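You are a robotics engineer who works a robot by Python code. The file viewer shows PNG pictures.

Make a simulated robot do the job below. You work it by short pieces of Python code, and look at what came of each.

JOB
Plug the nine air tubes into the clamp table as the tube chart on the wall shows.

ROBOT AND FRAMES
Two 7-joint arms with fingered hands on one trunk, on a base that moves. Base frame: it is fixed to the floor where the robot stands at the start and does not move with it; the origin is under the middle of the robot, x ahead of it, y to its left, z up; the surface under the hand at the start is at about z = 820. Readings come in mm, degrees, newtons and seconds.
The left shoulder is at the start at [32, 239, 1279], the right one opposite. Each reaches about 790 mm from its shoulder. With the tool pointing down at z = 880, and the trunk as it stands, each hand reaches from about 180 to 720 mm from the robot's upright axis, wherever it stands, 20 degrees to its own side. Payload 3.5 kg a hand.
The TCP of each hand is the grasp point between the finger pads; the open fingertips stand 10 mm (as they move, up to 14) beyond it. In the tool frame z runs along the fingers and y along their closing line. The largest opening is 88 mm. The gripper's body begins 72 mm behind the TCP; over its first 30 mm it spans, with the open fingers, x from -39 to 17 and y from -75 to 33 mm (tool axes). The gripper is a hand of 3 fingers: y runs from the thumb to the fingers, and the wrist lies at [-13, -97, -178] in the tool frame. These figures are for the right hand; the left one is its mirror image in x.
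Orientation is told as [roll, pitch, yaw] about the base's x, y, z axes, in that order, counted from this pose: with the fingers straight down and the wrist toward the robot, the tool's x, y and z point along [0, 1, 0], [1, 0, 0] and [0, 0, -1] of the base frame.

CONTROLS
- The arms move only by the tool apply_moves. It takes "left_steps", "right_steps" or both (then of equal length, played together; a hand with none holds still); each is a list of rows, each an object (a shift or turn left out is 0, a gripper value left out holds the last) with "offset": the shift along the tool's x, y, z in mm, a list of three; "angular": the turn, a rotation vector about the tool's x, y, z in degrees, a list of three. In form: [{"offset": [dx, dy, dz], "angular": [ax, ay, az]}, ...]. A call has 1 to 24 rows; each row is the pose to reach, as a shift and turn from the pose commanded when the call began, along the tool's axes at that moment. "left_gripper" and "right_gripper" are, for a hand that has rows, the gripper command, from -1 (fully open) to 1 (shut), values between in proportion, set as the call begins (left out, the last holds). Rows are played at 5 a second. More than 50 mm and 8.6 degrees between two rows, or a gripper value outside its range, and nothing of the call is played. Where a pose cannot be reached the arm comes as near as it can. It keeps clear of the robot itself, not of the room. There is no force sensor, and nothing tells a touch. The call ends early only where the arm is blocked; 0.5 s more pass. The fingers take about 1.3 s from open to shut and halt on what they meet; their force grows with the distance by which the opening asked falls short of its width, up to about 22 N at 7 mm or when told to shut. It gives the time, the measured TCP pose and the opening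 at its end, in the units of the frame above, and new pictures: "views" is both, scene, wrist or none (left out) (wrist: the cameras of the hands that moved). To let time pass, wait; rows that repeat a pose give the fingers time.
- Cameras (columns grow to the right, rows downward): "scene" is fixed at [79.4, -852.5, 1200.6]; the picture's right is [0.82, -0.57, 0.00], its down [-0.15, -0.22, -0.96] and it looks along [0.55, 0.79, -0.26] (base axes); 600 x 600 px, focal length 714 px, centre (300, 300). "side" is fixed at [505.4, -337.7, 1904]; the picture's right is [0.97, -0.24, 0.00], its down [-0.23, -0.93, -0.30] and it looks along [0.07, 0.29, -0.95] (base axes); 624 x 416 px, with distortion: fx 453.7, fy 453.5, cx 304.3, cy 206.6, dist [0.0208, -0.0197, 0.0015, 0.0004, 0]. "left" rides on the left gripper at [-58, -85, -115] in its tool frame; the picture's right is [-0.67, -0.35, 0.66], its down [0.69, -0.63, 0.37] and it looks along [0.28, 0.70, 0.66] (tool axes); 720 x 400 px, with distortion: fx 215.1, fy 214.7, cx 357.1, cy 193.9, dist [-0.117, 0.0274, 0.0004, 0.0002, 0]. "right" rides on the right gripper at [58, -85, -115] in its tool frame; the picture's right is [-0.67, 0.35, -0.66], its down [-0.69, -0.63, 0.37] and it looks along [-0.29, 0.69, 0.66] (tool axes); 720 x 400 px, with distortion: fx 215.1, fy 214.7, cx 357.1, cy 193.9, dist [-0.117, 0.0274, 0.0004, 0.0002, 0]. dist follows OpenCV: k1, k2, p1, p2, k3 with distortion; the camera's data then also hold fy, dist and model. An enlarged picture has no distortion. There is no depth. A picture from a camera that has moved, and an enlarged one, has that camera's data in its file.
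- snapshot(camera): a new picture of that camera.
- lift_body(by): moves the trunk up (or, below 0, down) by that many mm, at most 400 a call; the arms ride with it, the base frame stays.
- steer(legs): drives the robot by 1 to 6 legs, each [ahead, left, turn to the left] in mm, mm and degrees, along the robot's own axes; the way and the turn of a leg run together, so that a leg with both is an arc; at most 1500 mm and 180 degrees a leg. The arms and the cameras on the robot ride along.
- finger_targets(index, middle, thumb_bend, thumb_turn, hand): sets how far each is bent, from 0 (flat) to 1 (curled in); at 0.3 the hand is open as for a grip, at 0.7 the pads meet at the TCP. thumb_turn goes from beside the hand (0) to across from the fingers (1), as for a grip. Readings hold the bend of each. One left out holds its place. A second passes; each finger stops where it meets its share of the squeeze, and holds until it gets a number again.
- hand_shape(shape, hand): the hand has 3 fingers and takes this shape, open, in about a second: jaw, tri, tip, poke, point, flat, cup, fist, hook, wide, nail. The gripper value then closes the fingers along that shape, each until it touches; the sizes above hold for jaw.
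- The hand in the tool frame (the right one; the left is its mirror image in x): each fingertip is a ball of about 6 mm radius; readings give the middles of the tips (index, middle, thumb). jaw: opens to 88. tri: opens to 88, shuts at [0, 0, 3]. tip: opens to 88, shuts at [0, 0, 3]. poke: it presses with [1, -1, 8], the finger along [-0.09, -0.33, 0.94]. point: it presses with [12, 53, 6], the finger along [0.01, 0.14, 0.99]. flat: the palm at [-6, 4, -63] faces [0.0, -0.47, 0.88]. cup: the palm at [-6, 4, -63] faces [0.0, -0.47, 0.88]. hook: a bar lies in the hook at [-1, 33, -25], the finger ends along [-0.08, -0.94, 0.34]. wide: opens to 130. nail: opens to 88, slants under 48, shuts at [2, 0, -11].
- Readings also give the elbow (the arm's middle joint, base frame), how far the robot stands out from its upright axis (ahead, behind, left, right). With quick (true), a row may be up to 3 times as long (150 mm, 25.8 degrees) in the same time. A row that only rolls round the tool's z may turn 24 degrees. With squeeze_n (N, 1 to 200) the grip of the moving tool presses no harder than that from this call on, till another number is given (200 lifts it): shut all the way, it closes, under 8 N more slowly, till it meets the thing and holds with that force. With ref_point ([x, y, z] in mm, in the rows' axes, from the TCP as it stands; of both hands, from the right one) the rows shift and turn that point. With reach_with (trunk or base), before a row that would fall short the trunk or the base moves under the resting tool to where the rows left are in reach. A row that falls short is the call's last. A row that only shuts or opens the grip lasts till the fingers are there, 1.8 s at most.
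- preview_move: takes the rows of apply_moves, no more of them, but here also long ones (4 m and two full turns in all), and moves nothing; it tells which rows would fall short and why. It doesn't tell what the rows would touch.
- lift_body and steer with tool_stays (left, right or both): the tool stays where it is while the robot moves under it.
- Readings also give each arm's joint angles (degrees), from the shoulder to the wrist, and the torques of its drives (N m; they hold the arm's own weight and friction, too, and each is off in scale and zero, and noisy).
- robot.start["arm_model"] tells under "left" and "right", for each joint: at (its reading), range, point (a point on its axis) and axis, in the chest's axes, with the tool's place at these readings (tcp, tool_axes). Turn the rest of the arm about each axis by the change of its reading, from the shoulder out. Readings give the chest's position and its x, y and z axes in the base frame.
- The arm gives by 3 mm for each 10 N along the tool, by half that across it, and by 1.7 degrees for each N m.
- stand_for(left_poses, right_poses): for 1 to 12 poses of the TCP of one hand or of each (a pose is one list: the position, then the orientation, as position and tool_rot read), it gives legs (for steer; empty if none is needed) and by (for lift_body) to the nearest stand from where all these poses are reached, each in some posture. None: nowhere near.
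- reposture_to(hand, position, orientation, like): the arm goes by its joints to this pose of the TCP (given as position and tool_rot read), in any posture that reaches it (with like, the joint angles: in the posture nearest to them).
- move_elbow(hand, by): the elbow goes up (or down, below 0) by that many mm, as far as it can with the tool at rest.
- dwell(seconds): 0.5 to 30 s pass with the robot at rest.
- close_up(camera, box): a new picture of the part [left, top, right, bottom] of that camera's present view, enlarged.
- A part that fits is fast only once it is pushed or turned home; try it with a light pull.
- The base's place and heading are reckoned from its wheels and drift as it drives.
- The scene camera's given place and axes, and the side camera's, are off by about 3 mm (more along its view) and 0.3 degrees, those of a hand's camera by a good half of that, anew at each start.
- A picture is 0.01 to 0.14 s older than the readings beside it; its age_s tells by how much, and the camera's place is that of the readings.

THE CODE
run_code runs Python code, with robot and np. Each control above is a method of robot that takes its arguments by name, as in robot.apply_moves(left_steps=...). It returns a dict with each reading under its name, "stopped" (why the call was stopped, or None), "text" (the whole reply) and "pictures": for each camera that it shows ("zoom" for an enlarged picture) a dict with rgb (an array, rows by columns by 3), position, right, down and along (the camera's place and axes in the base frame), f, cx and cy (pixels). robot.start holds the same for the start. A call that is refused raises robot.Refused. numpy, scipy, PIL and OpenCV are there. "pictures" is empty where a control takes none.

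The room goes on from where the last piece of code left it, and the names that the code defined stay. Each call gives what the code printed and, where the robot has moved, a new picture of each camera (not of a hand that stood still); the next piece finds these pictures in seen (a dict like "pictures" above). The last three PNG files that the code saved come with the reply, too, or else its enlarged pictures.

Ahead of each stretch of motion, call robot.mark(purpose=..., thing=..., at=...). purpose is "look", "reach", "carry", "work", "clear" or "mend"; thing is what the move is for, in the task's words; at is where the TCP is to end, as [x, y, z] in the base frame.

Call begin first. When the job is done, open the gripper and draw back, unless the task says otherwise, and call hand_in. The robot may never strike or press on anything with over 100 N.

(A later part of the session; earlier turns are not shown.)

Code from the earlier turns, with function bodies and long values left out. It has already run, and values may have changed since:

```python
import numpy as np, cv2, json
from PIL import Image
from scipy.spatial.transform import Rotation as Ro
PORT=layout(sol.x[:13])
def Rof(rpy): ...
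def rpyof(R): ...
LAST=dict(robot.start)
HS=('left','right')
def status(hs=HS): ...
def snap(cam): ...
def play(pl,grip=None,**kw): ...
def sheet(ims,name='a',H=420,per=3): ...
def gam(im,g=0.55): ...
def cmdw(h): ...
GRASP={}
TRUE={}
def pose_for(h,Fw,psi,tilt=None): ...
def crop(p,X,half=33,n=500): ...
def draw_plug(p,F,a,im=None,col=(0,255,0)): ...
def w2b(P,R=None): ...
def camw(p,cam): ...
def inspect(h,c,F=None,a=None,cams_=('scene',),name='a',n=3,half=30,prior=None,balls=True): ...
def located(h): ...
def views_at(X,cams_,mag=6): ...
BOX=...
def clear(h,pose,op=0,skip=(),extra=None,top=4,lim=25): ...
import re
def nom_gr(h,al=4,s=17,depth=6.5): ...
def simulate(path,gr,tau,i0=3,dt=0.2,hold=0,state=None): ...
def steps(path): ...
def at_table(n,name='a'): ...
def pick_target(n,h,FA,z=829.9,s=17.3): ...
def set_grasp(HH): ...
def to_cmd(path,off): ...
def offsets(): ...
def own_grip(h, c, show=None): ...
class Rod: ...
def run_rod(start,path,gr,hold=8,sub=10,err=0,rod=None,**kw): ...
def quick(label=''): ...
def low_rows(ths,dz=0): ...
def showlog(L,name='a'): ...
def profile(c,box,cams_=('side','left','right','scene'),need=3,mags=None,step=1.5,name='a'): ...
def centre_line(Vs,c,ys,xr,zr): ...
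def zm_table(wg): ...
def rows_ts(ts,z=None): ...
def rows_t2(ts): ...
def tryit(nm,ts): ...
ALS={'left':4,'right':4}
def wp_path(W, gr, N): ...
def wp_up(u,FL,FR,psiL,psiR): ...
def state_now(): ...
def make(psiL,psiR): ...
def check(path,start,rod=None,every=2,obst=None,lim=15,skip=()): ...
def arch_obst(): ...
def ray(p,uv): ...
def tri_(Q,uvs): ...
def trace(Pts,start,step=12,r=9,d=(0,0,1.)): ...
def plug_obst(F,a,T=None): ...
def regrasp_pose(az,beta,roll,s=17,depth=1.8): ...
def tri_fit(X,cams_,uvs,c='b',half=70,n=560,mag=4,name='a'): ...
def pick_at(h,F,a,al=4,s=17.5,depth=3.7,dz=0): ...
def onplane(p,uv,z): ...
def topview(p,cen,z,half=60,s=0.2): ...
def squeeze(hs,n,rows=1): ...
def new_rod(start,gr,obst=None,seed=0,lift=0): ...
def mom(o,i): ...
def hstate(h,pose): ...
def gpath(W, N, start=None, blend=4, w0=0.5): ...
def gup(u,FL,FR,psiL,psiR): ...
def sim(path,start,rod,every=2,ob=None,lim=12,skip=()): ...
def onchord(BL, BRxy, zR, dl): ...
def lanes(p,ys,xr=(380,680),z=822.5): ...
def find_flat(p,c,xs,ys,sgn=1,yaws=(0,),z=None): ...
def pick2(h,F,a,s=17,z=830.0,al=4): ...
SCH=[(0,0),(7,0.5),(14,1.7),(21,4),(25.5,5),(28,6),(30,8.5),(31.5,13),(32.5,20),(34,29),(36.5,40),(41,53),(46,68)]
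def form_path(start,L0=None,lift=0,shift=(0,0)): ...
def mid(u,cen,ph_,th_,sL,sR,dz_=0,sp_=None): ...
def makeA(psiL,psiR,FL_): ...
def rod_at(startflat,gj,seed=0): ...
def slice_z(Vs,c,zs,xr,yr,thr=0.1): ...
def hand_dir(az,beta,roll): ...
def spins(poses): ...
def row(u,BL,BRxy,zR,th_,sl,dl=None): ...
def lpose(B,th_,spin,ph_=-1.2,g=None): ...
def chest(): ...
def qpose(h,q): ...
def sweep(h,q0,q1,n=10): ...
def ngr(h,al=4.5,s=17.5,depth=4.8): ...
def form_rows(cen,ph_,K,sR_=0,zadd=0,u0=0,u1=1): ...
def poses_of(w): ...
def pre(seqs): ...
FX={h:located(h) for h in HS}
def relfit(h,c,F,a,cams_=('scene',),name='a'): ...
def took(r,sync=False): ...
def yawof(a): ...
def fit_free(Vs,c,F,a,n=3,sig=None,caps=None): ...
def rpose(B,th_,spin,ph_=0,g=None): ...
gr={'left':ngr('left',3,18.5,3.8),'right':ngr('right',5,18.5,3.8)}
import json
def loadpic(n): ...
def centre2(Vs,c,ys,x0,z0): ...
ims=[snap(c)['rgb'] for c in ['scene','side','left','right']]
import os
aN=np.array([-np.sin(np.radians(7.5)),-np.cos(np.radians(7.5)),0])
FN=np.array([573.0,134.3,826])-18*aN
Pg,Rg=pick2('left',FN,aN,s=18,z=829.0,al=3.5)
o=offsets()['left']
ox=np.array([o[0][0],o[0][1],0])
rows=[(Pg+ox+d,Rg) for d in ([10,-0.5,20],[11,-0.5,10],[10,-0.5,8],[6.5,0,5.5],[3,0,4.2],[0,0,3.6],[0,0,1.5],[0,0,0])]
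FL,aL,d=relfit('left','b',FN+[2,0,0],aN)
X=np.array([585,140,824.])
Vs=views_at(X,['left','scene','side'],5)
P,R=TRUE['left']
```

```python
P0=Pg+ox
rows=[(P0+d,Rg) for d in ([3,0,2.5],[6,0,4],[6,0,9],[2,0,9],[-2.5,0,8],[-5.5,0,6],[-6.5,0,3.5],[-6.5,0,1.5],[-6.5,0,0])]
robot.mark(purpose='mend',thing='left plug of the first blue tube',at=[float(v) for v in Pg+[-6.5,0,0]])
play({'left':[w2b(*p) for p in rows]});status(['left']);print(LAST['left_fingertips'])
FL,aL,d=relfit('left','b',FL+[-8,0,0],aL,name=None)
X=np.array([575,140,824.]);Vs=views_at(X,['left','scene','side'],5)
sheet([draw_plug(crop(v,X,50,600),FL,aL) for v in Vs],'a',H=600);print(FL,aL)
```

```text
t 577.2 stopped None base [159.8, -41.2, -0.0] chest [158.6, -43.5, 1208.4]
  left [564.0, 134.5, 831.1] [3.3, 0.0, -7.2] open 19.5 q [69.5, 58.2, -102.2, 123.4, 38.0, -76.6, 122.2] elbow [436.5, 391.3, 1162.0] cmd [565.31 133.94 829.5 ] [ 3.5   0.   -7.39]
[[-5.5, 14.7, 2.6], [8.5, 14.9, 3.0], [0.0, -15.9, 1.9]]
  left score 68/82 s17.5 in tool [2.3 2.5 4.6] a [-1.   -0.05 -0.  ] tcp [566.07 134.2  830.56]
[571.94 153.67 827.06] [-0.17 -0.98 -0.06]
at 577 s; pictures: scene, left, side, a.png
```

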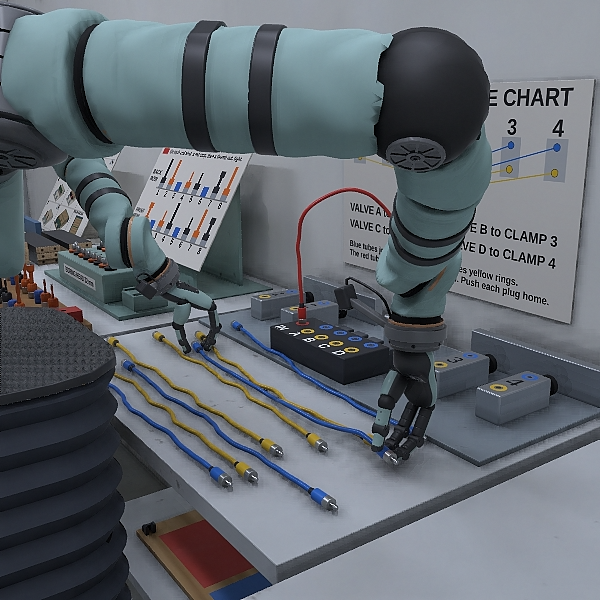

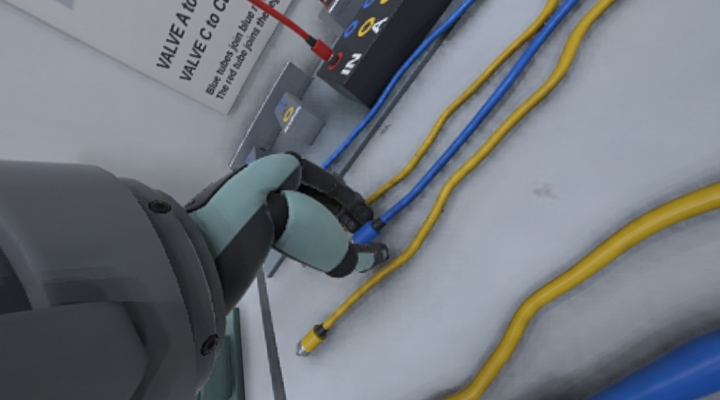

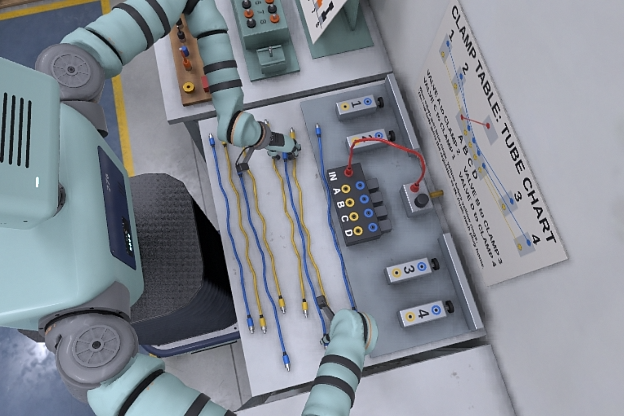

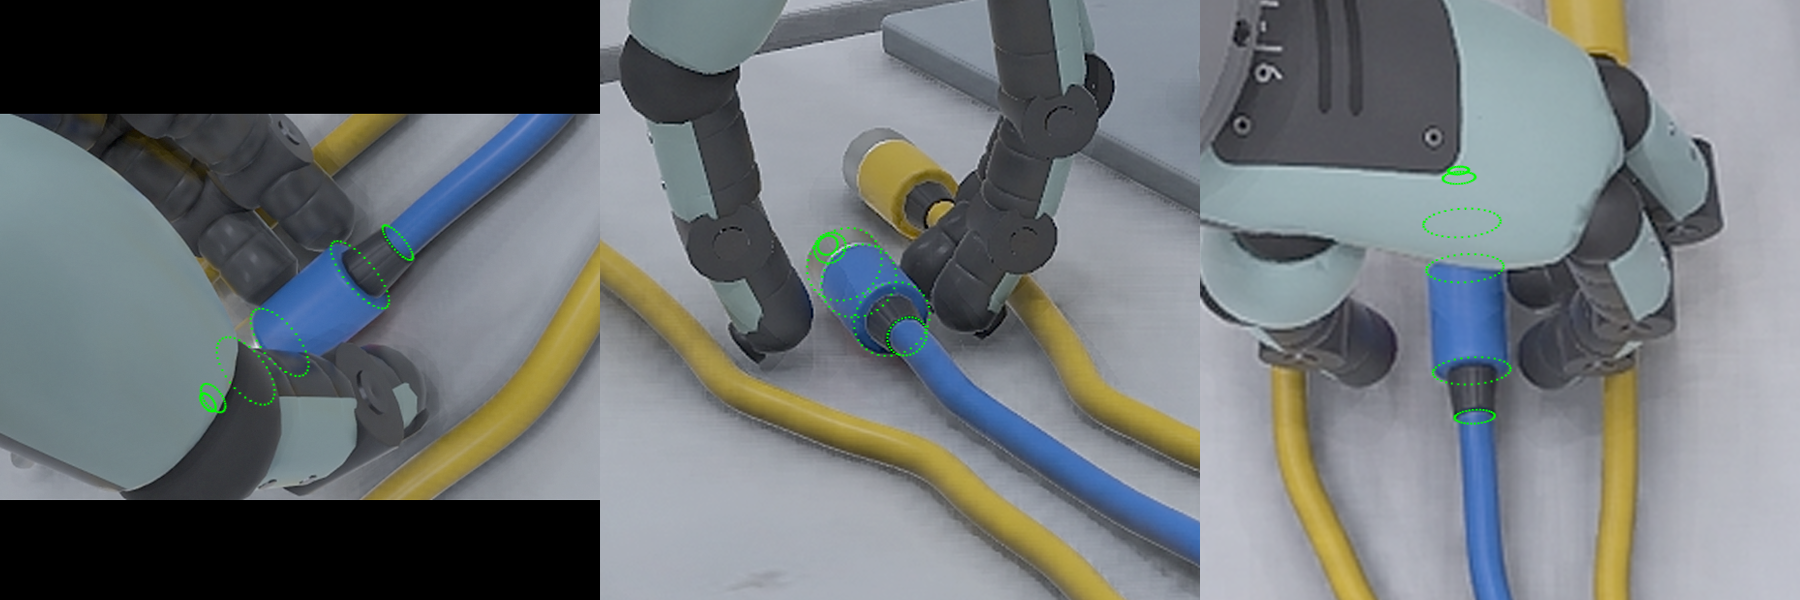

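```python
print(BOX)
pS=camw(snap('side'),'side');pC=camw(snap('scene'),'scene')
loose={'T9L':plug_obst(np.array([668,196,832.]),np.array([0,-1.,0])),'T8L':plug_obst(np.array([602,190,826.]),np.array([0,-1.,0])),'T6L':plug_obst(np.array([539,195,826.]),np.array([0,-1.,0]))}
g0=GRASP['left']
for al in (0,2,4,6):
    GRASP['left']=nom_gr('left',al,18,4);ALS['left']=al
    for psi in (30,38,50,60):
        print(al,psi,clear('left',pose_for('left',PORT['2b'],psi),extra=loose,top=3))
GRASP['left']=g0
```

```text
{'valve': ([655, -133, 820], [741, 56, 867.5]), 'solen': ([741, -125, 820], [772, 14, 856]), 'plate': ([643, -388, 810], [915, 280, 825.5]), 'table': ([367, -405, 700], [930, 294, 819.5]), 'reg': ([820, -106, 820], [877, -22, 877.5]), 'fenceR': ([876, -388, 820], [890, -150, 876]), 'fenceL': ([876, 40, 820], [890, 280, 876]), 'wall': ([918, -900, 0], [1000, 900, 2000]), 'clamp1': ([727, np.float64(195.12241123267705), 820], [828, np.float64(233.12241123267705), 867.5]), 'pad1': ([828, np.float64(198.12241123267705), 830], [860, np.float64(230.12241123267705), 866]), 'clamp2': ([727, np.float64(95.12305383565628), 820], [828, np.float64(133.12305383565626), 867.5]), 'pad2': ([828, np.float64(98.12305383565628), 830], [860, np.float64(130.12305383565626), 866]), 'clamp3': ([727, np.float64(-244.80340969730833), 820], [828, np.float64(-206.80340969730833), 867.5]), 'pad3': ([828, np.float64(-241.80340969730833), 830], [860, np.float64(-209.80340969730833), 866]), 'clamp4': ([727, np.float64(-344.8027670943291), 820], [828, np.float64(-306.8027670943291), 867.5]), 'pad4': ([828, np.float64(-341.8027670943291), 830], [860, np.float64(-309.8027670943291), 866])}
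0 30 [(-4.6, 'palm', 'clamp1'), (-0.6, 'wrist', 'T9L'), (-0.3, 'flange', 'clamp1')]
0 38 [(-4.0, 'wrist', 'T8L'), (0.3, 'wrist', 'T9L'), (2.4, 'middle', 'clamp2')]
0 50 [(-6.2, 'wrist', 'T8L'), (2.4, 'middle', 'clamp2'), (3.2, 'flange', 'T9L')]
0 60 [(-4.5, 'wrist', 'T8L'), (0.1, 'palm', 'clamp2'), (2.4, 'middle', 'clamp2')]
2 30 [(-3.8, 'palm', 'clamp1'), (0.2, 'flange', 'clamp1'), (2.6, 'middle', 'clamp2')]
2 38 [(1.9, 'wrist', 'T8L'), (2.7, 'middle', 'clamp2'), (3.7, 'palm', 'clamp1')]
2 50 [(-0.1, 'wrist', 'T8L'), (2.7, 'middle', 'clamp2'), (6.4, 'thumb', 'clamp2')]
2 60 [(1.5, 'palm', 'clamp2'), (1.9, 'wrist', 'T8L'), (2.7, 'middle', 'clamp2')]
4 30 [(-1.9, 'palm', 'clamp1'), (2.2, 'flange', 'clamp1'), (3.1, 'middle', 'clamp2')]
4 38 [(3.1, 'middle', 'clamp2'), (5.0, 'palm', 'clamp1'), (6.7, 'middle', 'clamp1')]
4 50 [(3.1, 'middle', 'clamp2'), (6.1, 'wrist', 'T8L'), (7.8, 'thumb', 'clamp2')]
4 60 [(3.1, 'middle', 'clamp2'), (3.4, 'palm', 'clamp2'), (7.8, 'thumb', 'clamp2')]
6 30 [(0.7, 'palm', 'clamp1'), (2.7, 'flange', 'clamp1'), (3.4, 'middle', 'clamp2')]
6 38 [(3.4, 'middle', 'clamp2'), (6.6, 'palm', 'clamp1'), (8.0, 'middle', 'clamp1')]
6 50 [(3.4, 'middle', 'clamp2'), (9.2, 'thumb', 'clamp2'), (11.3, 'palm', 'clamp1')]
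6 60 [(3.4, 'middle', 'clamp2'), (5.5, 'palm', 'clamp2'), (9.2, 'thumb', 'clamp2')]
at 577 s; pictures: none, as the robot has not moved
```

```python
Pt,Rt=TRUE['left'];Pc,Rc=cmdw('left')
Pg,Rg=pick2('left',FL,aL,s=18,z=829.0,al=5.2);Rg=Rof([5.2,0,-9]);print(Pg,Pt,Pc)
off=np.array([0.3,-0.4,0])
rows=[(Pc+[0,0,3.5],Rc),(Pg+off+[0,0,4],Rg),(Pg+off+[0,0,2],Rg),(Pg+off,Rg)]
robot.mark(purpose='reach',thing='left plug of the first blue tube',at=[float(v) for v in Pg])
play({'left':[w2b(*p) for p in rows]});status(['left']);print(LAST['left_fingertips'])
FL,aL,d=relfit('left','b',FL,aL)
```

```text
[569.06 135.56 829.  ] [566.07 134.2  830.56] [566.53 133.38 829.  ]
t 578.5 stopped None base [159.8, -41.2, -0.0] chest [158.5, -43.5, 1208.5]
  left [568.0, 135.9, 831.0] [4.9, -0.3, -8.8] open 19.5 q [69.9, 58.0, -102.5, 122.8, 37.8, -76.5, 120.3] elbow [439.4, 389.7, 1165.4] cmd [568.14 135.72 829.5 ] [ 5.2   0.   -8.89]
[[-5.5, 14.7, 2.6], [8.5, 14.9, 3.0], [0.0, -15.9, 1.9]]
  left score 69/79 s17.5 in tool [-0.5 -0.1  4.2] a [-1.   -0.03 -0.03] tcp [569.67 136.76 830.16]
at 578 s; pictures: scene, left, side, a.png
```

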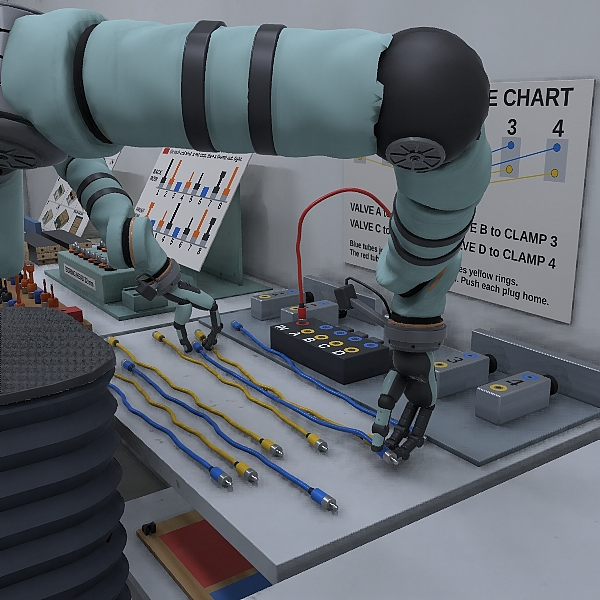

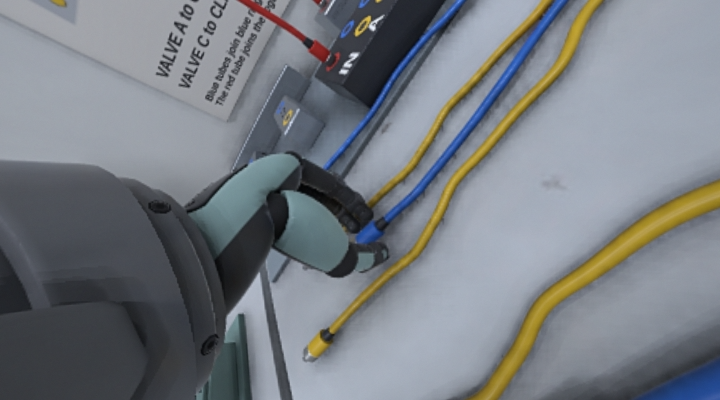

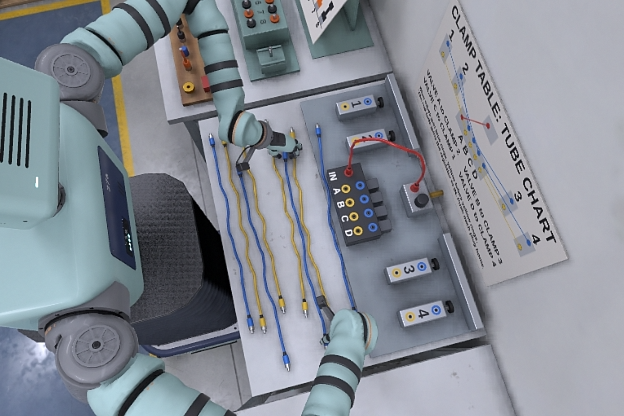

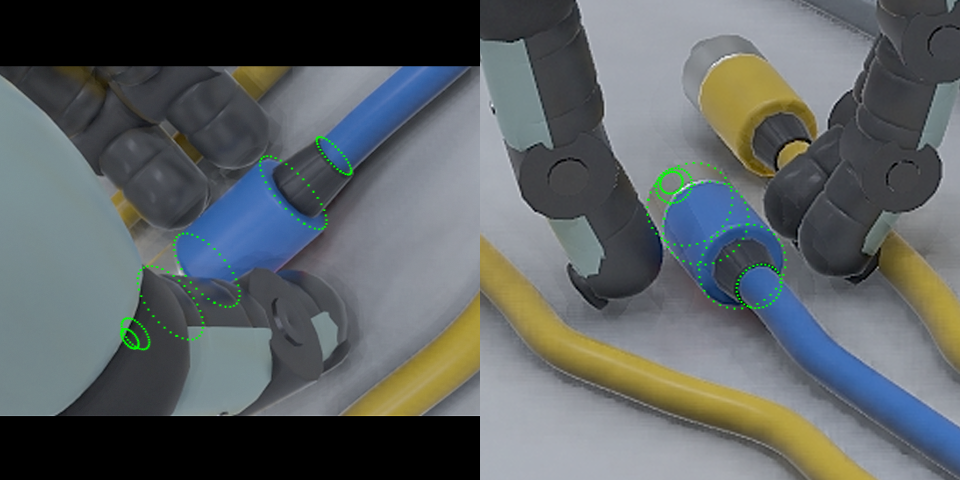

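```python
robot.mark(purpose='reach',thing='left plug of the first blue tube',at=[float(v) for v in Pg])
squeeze(['left'],6);squeeze(['left'],12)
FL,aL=inspect('left','b',FL,aL,name='a')
FR,aR=inspect('right','b',name='b')
```

```text
squeeze 6 left open 6.9 tips [[-4.6, 8.6, 3.8], [8.6, 8.3, 2.8], [-0.3, -11.6, 3.1]] pos [568.1, 135.7, 831.3] [('left_bend', [0.67, 0.67, 0.66, 1.0])] time_s: 579.6
 squeeze 12 left open 6.0 tips [[-5.1, 8.2, 2.5], [10.8, 8.2, 3.0], [-0.3, -11.6, 3.1]] pos [567.9, 135.6, 831.1] [('left_bend', [0.68, 0.68, 0.66, 1.0])] time_s: 580.1
  pnp left 4 d [ 0.23  1.33 -0.26  0.01  0.01  0.04] rms 0.27
  left score 55/62 {'left': 27, 'scene': 35} off [ 0.05  0.06  0.07 -0.05] sd [0.25 0.26 0.25 0.15 0.14]
    F [570.25 154.3  825.93] a [-0.13 -0.99 -0.01] | s at TCP 17.5 yz [-1.47  4.73] alpha 4.0 side 1.5
  pnp right 2 d [-0.04  0.81 -0.16 -0.    0.01  0.05] rms 0.22
  right score 49/54 {'right': 27, 'scene': 27} off [ 0.28 -0.   -0.04 -0.  ] sd [0.36 0.4  0.31 0.12 0.22]
    F [ 551.07 -347.4   839.37] a [0.11 0.99 0.09] | s at TCP 17.0 yz [-0.44  4.04] alpha 13.5 side 3.4
at 580 s; pictures: scene, left, side, a.png, b.png
```

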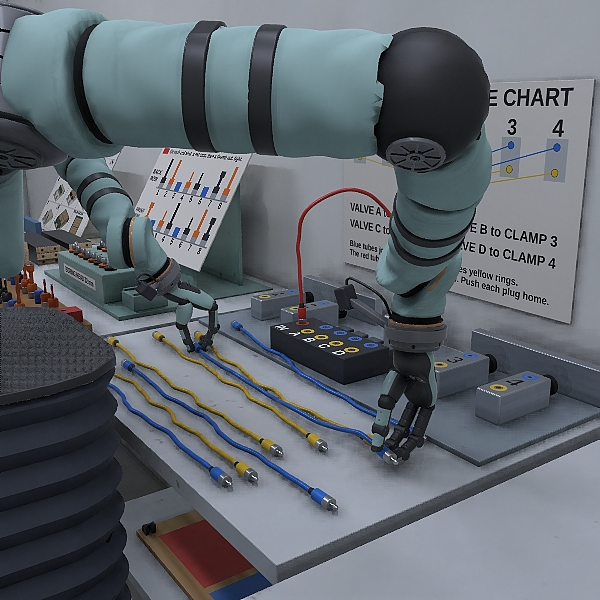

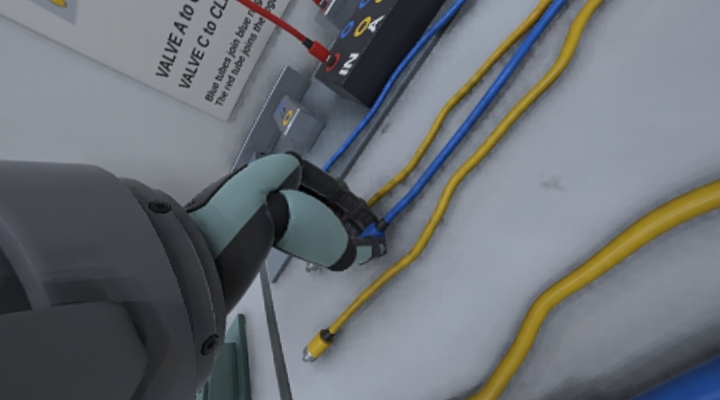

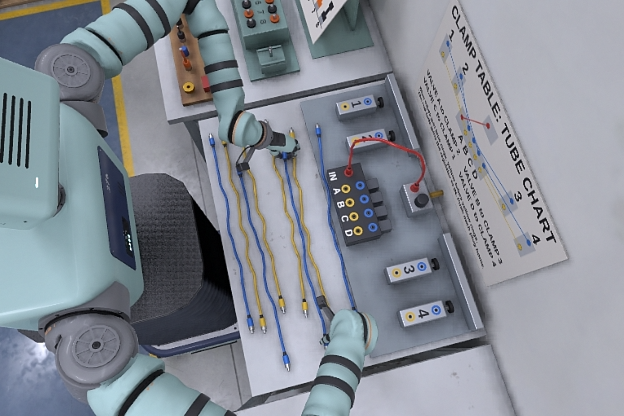

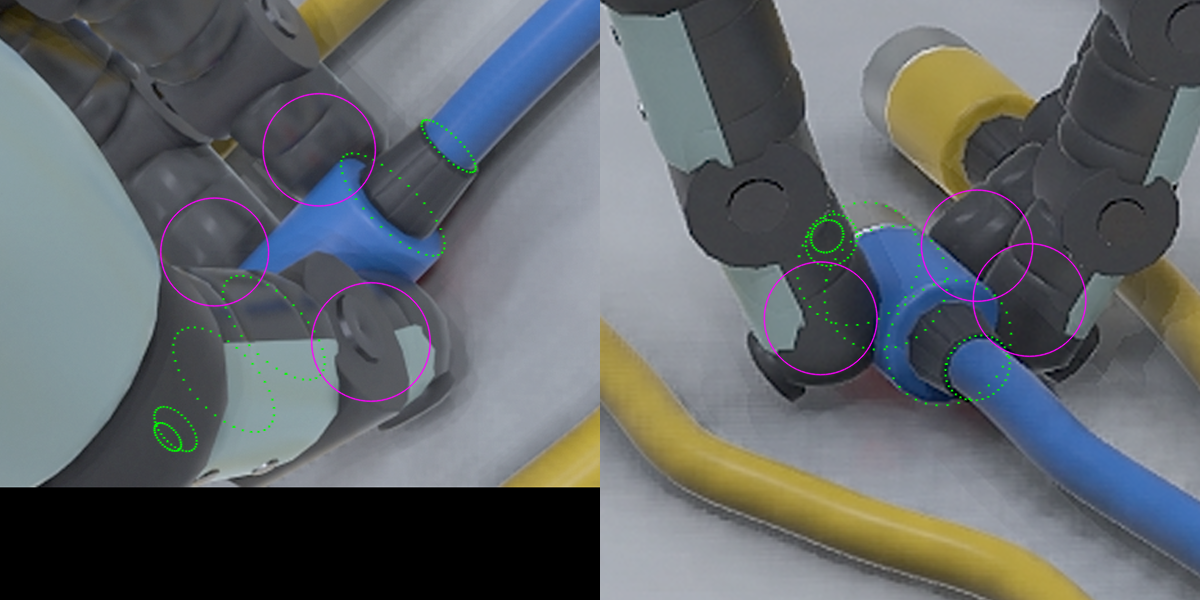

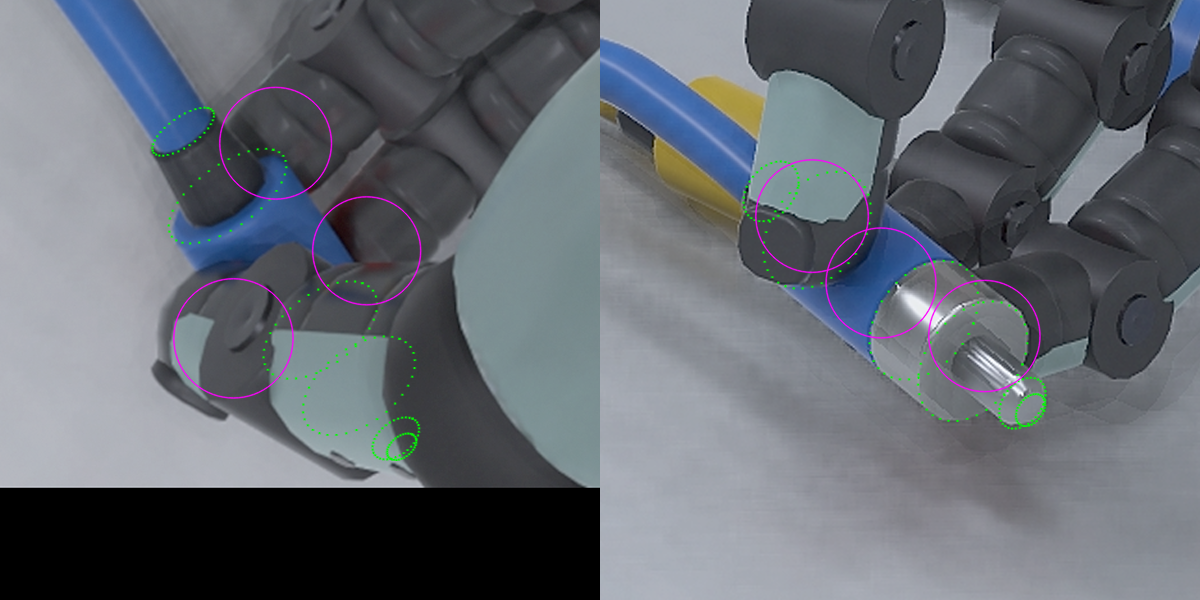

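```python
for h in HS: gr[h]=GRASP[h];ALS[h]=np.degrees(np.arcsin(-GRASP[h][1][2]))
start={h:TRUE[h] for h in HS};sp0,ph0,span0=spins(start);B={h:hstate(h,start[h]) for h in HS};print(sp0,ph0,span0,B)
K=sp0[0]-sp0[1];cen=(B['left'][0]+B['right'][0])/2
def form_W(cen,ph_,K,s0,s1,lift=6,dz0=0,u1=1,L0=436,shift=(0,0)):
    W=[];n=len(SCH)-1
    for i,(t,dl) in enumerate(SCH):
        u=i/n;z=max(826+0.35*t+1.5,824.8+43*np.sin(np.radians(t)))+lift*min(1,i/3);z=max(z,cen[2]+min(i,3)*1.5);sR=s0+(s1-s0)*u
        W.append(mid(u*u1,[cen[0]+shift[0]*u*u,cen[1]+shift[1]*u*u,z],ph_,t,K+sR,sR,dz0*max(0,1-i/5),L0-dl))
    return W
def path_of(W,start,blend=4):
    out={h:[] for h in HS};p0=poses_of(W[0])
    for i,w in enumerate(W[1:]):
        p=poses_of(w);k=max(0,1-(i+1)/blend)
        for h in HS:
            P,R=p[h];Bb=hstate(h,p[h])[0]+k*(hstate(h,start[h])[0]-hstate(h,p0[h])[0])
            R=Ro.from_rotvec(k*Ro.from_matrix(start[h][1]@p0[h][1].T).as_rotvec()).as_matrix()@R;out[h].append((Bb-R@(gr[h][0]+34*gr[h][1]),R))
    return out
W1=form_W(cen,ph0,K,sp0[1],-18,dz0=B['left'][0][2]-B['right'][0][2],L0=span0)
path=path_of(W1,start);print(steps({h:[start[h]]+path[h] for h in HS}));off=offsets();print(off['left'][0],off['right'][0])
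print(pre({h:[(P+off[h][0],R@off[h][1]) for P,R in path[h]] for h in HS}))
rod=new_rod(start,gr,lift=0);o=sim(path,start,rod,every=1)
```

```text
[np.float64(0.29954722559296093), np.float64(-40.298553550417346)] -1.485086682556891 434.4645443637489 {'left': (array([565.91, 120.59, 825.42]), array([-0.13, -0.99, -0.01])), 'right': (array([ 554.65, -313.73,  842.52]), array([0.11, 0.99, 0.09]))}
{'left': (np.float64(8.3), np.float64(7.7)), 'right': (np.float64(8.3), np.float64(6.1))}
[-0.04 -1.19 -1.39] [ 0.27 -1.52 -0.53]
{'left': 'ok', 'right': 'ok'}
0 L al -7.1 tw +0.4 sd -0.4 | R al -7.0 tw +1.4 sd +4.6 zmid 826 gap 157 [(0.1, 'middle', 'table')] [(6.0, 'middle', 'table')]
1 L al -8.2 tw +0.4 sd +0.4 | R al -6.9 tw +1.5 sd +4.8 zmid 834 gap 151 [(2.9, 'middle', 'table')] [(5.9, 'middle', 'table')]
2 L al -7.9 tw +0.3 sd +0.9 | R al -5.7 tw +1.3 sd +4.4 zmid 846 gap 145 [(9.0, 'middle', 'table')] [(9.3, 'middle', 'table')]
3 L al -7.3 tw +0.3 sd +1.1 | R al -5.4 tw +1.2 sd +4.0 zmid 857 gap 140 [] [(9.8, 'middle', 'table')]
4 L al -7.1 tw +0.2 sd +1.0 | R al -5.9 tw +1.3 sd +3.5 zmid 868 gap 138 [] [(9.1, 'middle', 'table')]
5 L al -5.5 tw +0.1 sd +0.8 | R al -4.7 tw +1.0 sd +2.8 zmid 879 gap 137 [] [(10.0, 'middle', 'table')]
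6 L al -3.4 tw +0.1 sd +0.3 | R al -2.9 tw +0.6 sd +1.8 zmid 892 gap 135 [] [(10.7, 'middle', 'table')]
7 L al -1.4 tw +0.0 sd -0.2 | R al -0.9 tw +0.3 sd +0.9 zmid 908 gap 135 [] [(11.2, 'middle', 'table')]
8 L al -0.3 tw +0.0 sd -0.5 | R al -0.0 tw +0.1 sd +0.5 zmid 923 gap 134 [] [(11.9, 'middle', 'table')]
9 L al +0.2 tw +0.0 sd -0.5 | R al +0.4 tw +0.0 sd +0.2 zmid 938 gap 135 [] []
10 L al -0.2 tw +0.0 sd -0.2 | R al -0.1 tw +0.1 sd +0.2 zmid 954 gap 135 [] []
11 L al -0.1 tw +0.1 sd -0.1 | R al -0.1 tw +0.1 sd +0.0 zmid 969 gap 136 [] []
14 L al -0.2 tw -0.0 sd -0.1 | R al -0.2 tw +0.0 sd +0.1 zmid 968 gap 136 [] []
at 580 s; pictures: scene, side
```

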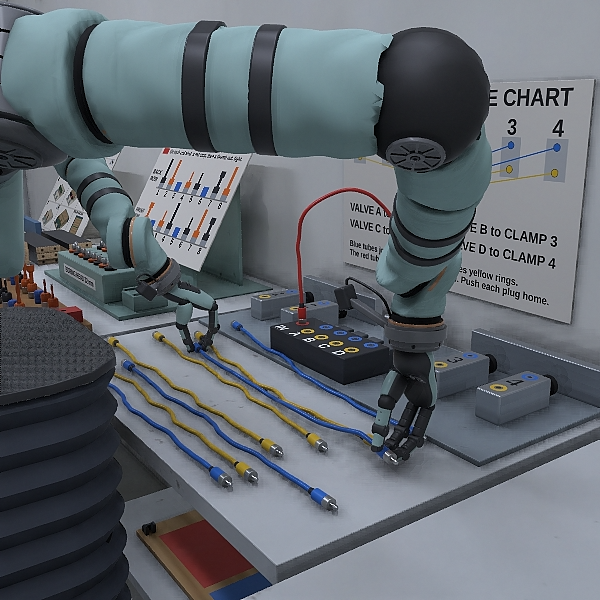

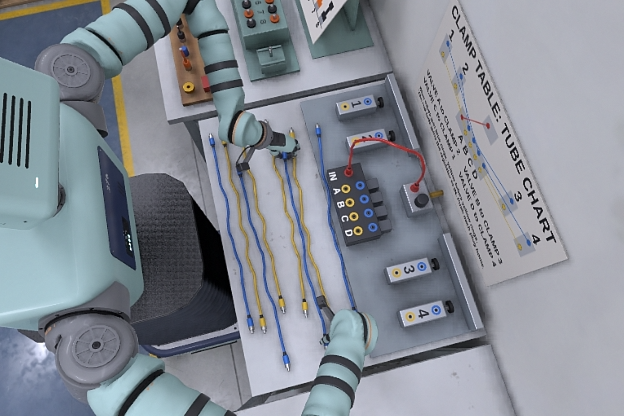

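```python
path['left']=[(P+[0,0,e],R) for (P,R),e in zip(path['left'],[3,3,2,1]+[0]*20)]
robot.mark(purpose='carry',thing='first blue tube, for valve A and clamp 2',at=[float(v) for v in path['right'][-1][0]])
play(to_cmd(path,off));status()
print(LAST['left_fingertips'],LAST['right_fingertips'])
FL,aL=inspect('left','b',name='a');FR,aR=inspect('right','b',name='b')
```

```text
t 583.0 stopped None base [159.7, -41.2, -0.0] chest [156.8, -43.2, 1208.7]
  left [562.0, 101.5, 852.9] [-43.8, -16.6, 14.2] open 6.0 q [27.8, 61.8, -72.6, 122.3, -23.7, -53.9, 157.5] elbow [310.7, 440.2, 1061.5] cmd [563.76 100.72 852.64] [-43.57 -16.6   13.99]
  right [557.3, -293.4, 852.9] [34.2, 9.9, 14.1] open 7.0 q [49.1, 81.1, -81.0, 108.6, 110.0, -18.7, 21.0] elbow [332.4, -553.9, 1183.7] cmd [ 556.64 -294.5   852.69] [34.64  9.84 14.26]
[[-5.1, 8.2, 2.5], [10.8, 8.2, 3.0], [-0.3, -11.6, 3.1]] [[6.4, 9.6, 3.1], [-8.7, 8.5, 3.3], [1.1, -10.9, 2.3]]
  pnp left 7 d [0.36 0.77 0.24 0.01 0.   0.01] rms 0.29
  left score 45/60 {'left': 24, 'scene': 36} off [ 0.02  0.1   0.06 -0.09] sd [0.23 0.19 0.19 0.16 0.11]
    F [563.75 110.83 836.3 ] a [ 0.03 -0.74  0.67] | s at TCP 17.7 yz [-1.6   5.82] alpha -0.1 side 2.6
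  pnp right 15 d [-1.2   0.19 -0.28  0.03 -0.11  0.2 ] rms 0.41
  right score 38/44 {'right': 26, 'scene': 18} off [-0.03  0.    0.03  0.  ] sd [0.28 0.39 0.34 0.38 0.71]
    F [ 553.43 -301.23  834.27] a [0.08 0.62 0.78] | s at TCP 16.8 yz [-0.21  5.88] alpha 19.9 side 5.2
at 583 s; pictures: scene, right, left, side, a.png, b.png
```

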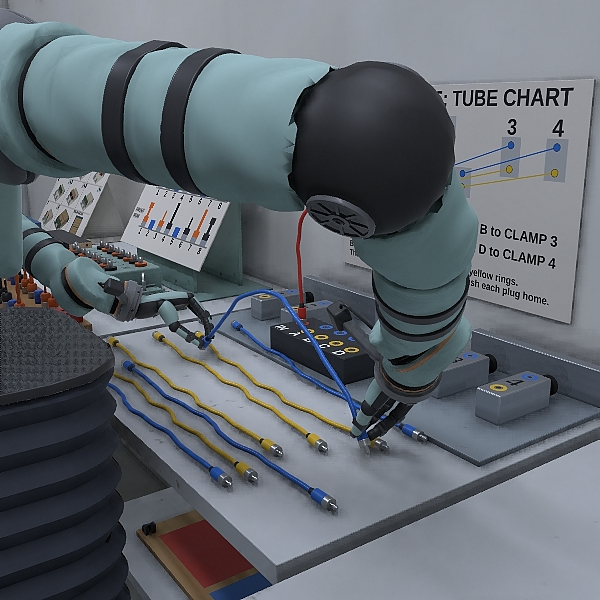

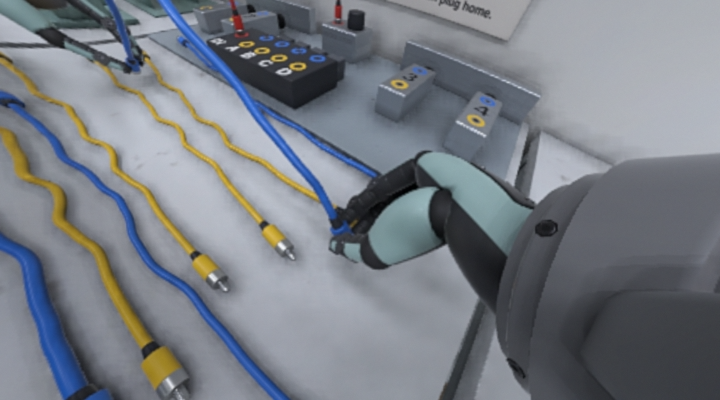

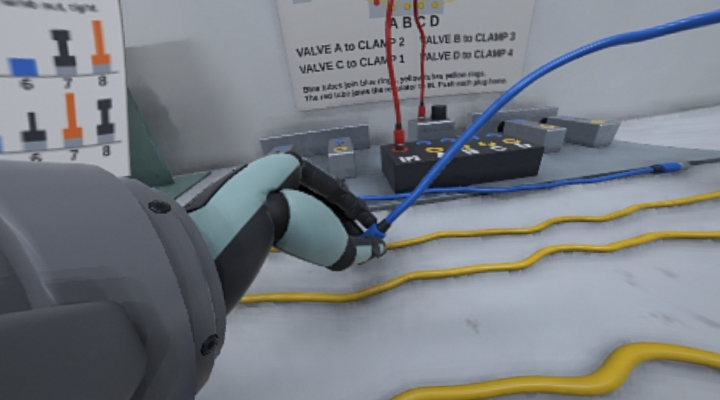

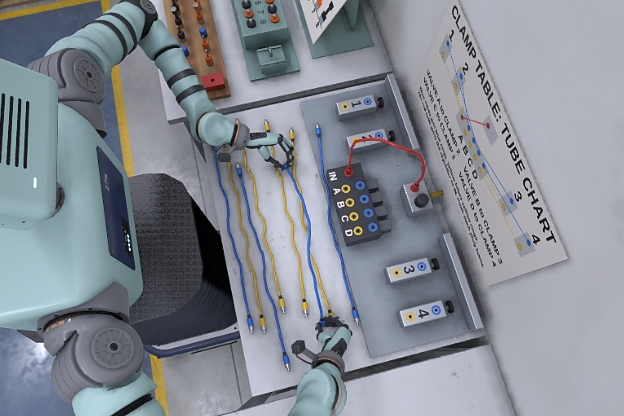

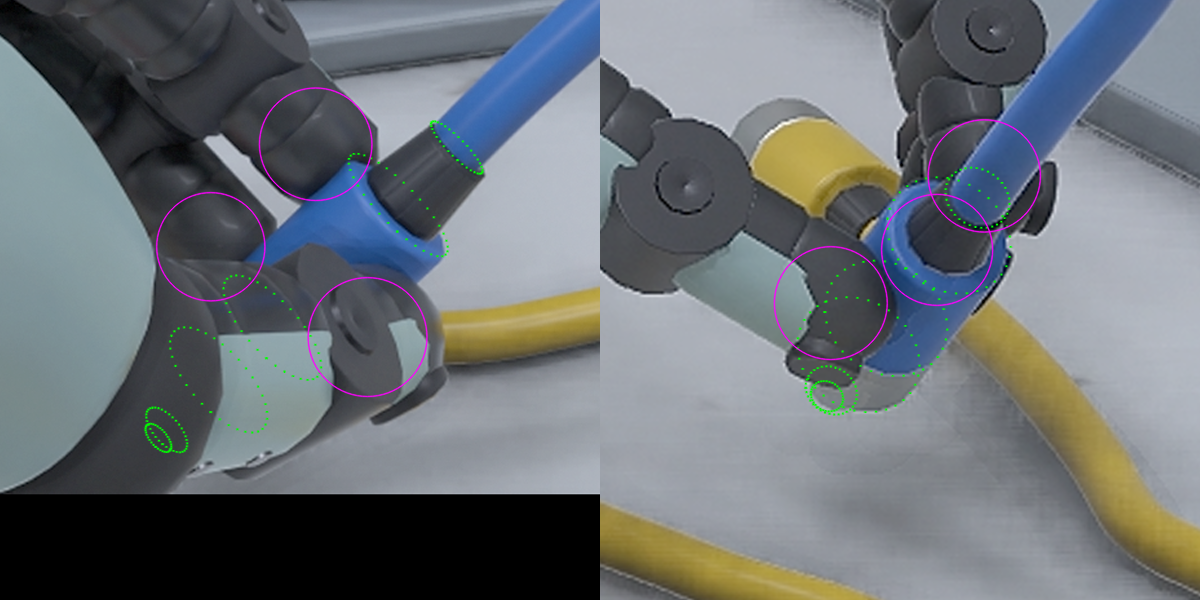

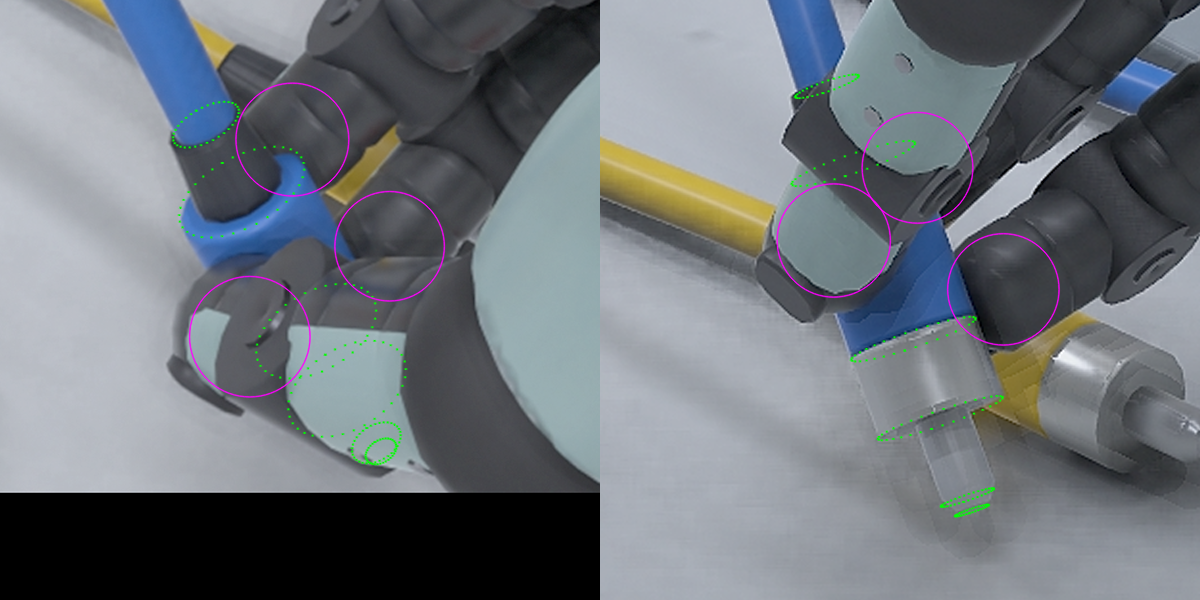

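```python
import linecache
ks=list(linecache.cache.keys());pk=[k for k in ks if not k.startswith('/')];print(len(pk),pk[:3],pk[-3:])
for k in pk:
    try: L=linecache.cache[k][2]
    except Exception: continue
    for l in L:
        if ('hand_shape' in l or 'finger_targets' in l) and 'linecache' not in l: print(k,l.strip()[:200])
print()
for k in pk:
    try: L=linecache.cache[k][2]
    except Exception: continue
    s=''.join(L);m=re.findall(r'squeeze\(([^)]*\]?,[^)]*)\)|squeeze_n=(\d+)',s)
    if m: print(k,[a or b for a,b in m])
```

```text
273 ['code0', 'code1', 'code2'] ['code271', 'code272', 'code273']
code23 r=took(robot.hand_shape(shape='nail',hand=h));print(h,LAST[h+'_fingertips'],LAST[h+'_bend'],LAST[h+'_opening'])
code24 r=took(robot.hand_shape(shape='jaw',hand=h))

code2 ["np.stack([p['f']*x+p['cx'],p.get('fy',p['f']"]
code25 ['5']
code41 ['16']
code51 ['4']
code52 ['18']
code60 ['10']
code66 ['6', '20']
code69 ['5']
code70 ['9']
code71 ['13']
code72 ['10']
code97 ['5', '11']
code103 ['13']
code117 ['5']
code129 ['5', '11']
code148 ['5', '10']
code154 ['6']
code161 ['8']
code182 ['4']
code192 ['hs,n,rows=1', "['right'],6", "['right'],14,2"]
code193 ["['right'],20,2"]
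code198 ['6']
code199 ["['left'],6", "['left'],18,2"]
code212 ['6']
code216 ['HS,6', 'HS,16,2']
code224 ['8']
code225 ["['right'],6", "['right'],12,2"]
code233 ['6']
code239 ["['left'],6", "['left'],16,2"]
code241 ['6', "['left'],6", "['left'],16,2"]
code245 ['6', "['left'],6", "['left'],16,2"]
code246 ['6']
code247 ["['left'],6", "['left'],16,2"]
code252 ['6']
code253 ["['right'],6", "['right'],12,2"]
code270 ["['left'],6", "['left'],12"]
at 583 s; pictures: none, as the robot has not moved
```

```python
fs=sorted([f for f in os.listdir('pics') if f.endswith('.json')],key=lambda f:int(f.split('_')[0]))
print(json.load(open('pics/'+fs[10])).keys())
import collections
byn=collections.OrderedDict()
for f in fs: byn.setdefault(int(f.split('_')[0]),[]).append(f.split('_',1)[1][:-5])
print([(k,v) for k,v in byn.items() if len(v)>=3][:14])
print([f for f in os.listdir('.') if not f.endswith('png')], os.listdir('..'))
```

```text
dict_keys(['position', 'right', 'down', 'along', 'f', 'cx', 'cy', 'age_s'])
[(0, ['left', 'scene', 'side', 'right']), (1, ['right', 'side', 'left', 'scene']), (100, ['scene', 'left', 'side', 'right']), (124, ['side', 'scene', 'left', 'right']), (149, ['right', 'scene', 'side', 'left']), (181, ['right', 'side', 'left', 'scene']), (193, ['scene', 'left', 'right', 'side']), (205, ['right', 'scene', 'side', 'left']), (225, ['side', 'scene', 'right', 'left']), (235, ['left', 'right', 'scene', 'side']), (251, ['left', 'side', 'right', 'scene']), (271, ['side', 'left', 'scene', 'right']), (286, ['left', 'side', 'scene', 'right']), (300, ['right', 'side', 'left', 'scene'])]
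['now.json', '.link', '.new', '.mark', '.shown', 'printed.txt', 'pics'] ['start0']
at 583 s; pictures: none, as the robot has not moved
```

```python
sets=[k for k,v in byn.items() if len(v)>=3][:22]
ims=[]
for k in sets:
    f='pics/%03d_right.png'%k
    if os.path.exists(f):
        im=np.array(Image.open(f).convert('RGB'))[100:330,250:600].copy();cv2.putText(im,str(k),(5,25),0,0.8,(255,255,0),2);ims.append(gam(im,0.7))
sheet(ims,'a',H=230,per=5)
```

```text
at 583 s; pictures: a.png
```

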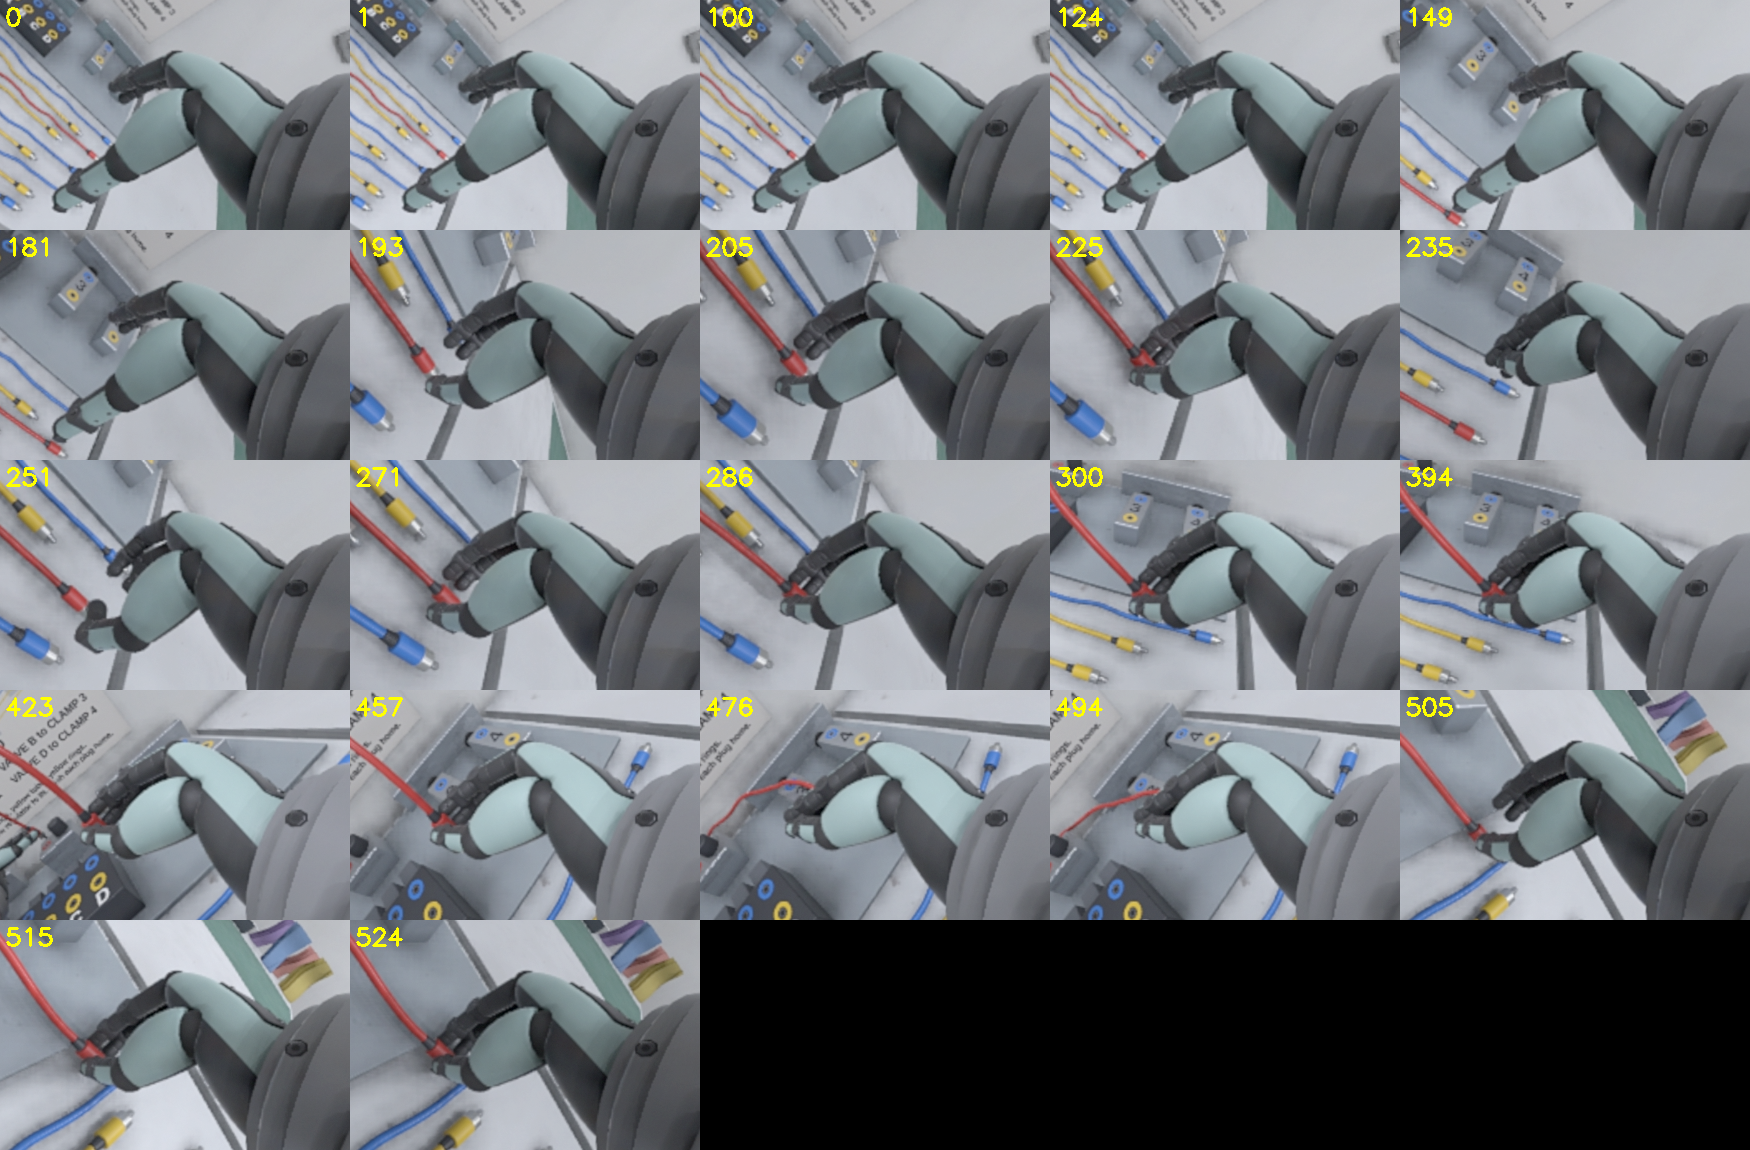

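```python
ims=[]
for h in HS:
    u,v=(347,232) if h=='right' else (368,232)
    for k in (286,300,394,423,457,476):
        f='pics/%03d_%s.png'%(k,h)
        if os.path.exists(f):
            im=np.array(Image.open(f).convert('RGB'))[v-35:v+35,u-35:u+35];im=cv2.resize(gam(im,0.7),(300,300),interpolation=cv2.INTER_CUBIC);cv2.putText(im,str(k),(5,25),0,0.8,(255,255,0),2);ims.append(im)
sheet(ims,'a',H=300,per=6)
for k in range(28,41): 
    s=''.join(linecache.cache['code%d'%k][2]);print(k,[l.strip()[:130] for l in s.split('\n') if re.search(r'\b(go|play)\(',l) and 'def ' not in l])
```

```text
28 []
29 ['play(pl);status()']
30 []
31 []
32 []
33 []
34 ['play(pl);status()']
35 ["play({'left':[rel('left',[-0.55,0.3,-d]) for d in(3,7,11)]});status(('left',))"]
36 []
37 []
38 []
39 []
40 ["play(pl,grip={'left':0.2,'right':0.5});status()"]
at 583 s; pictures: a.png
```

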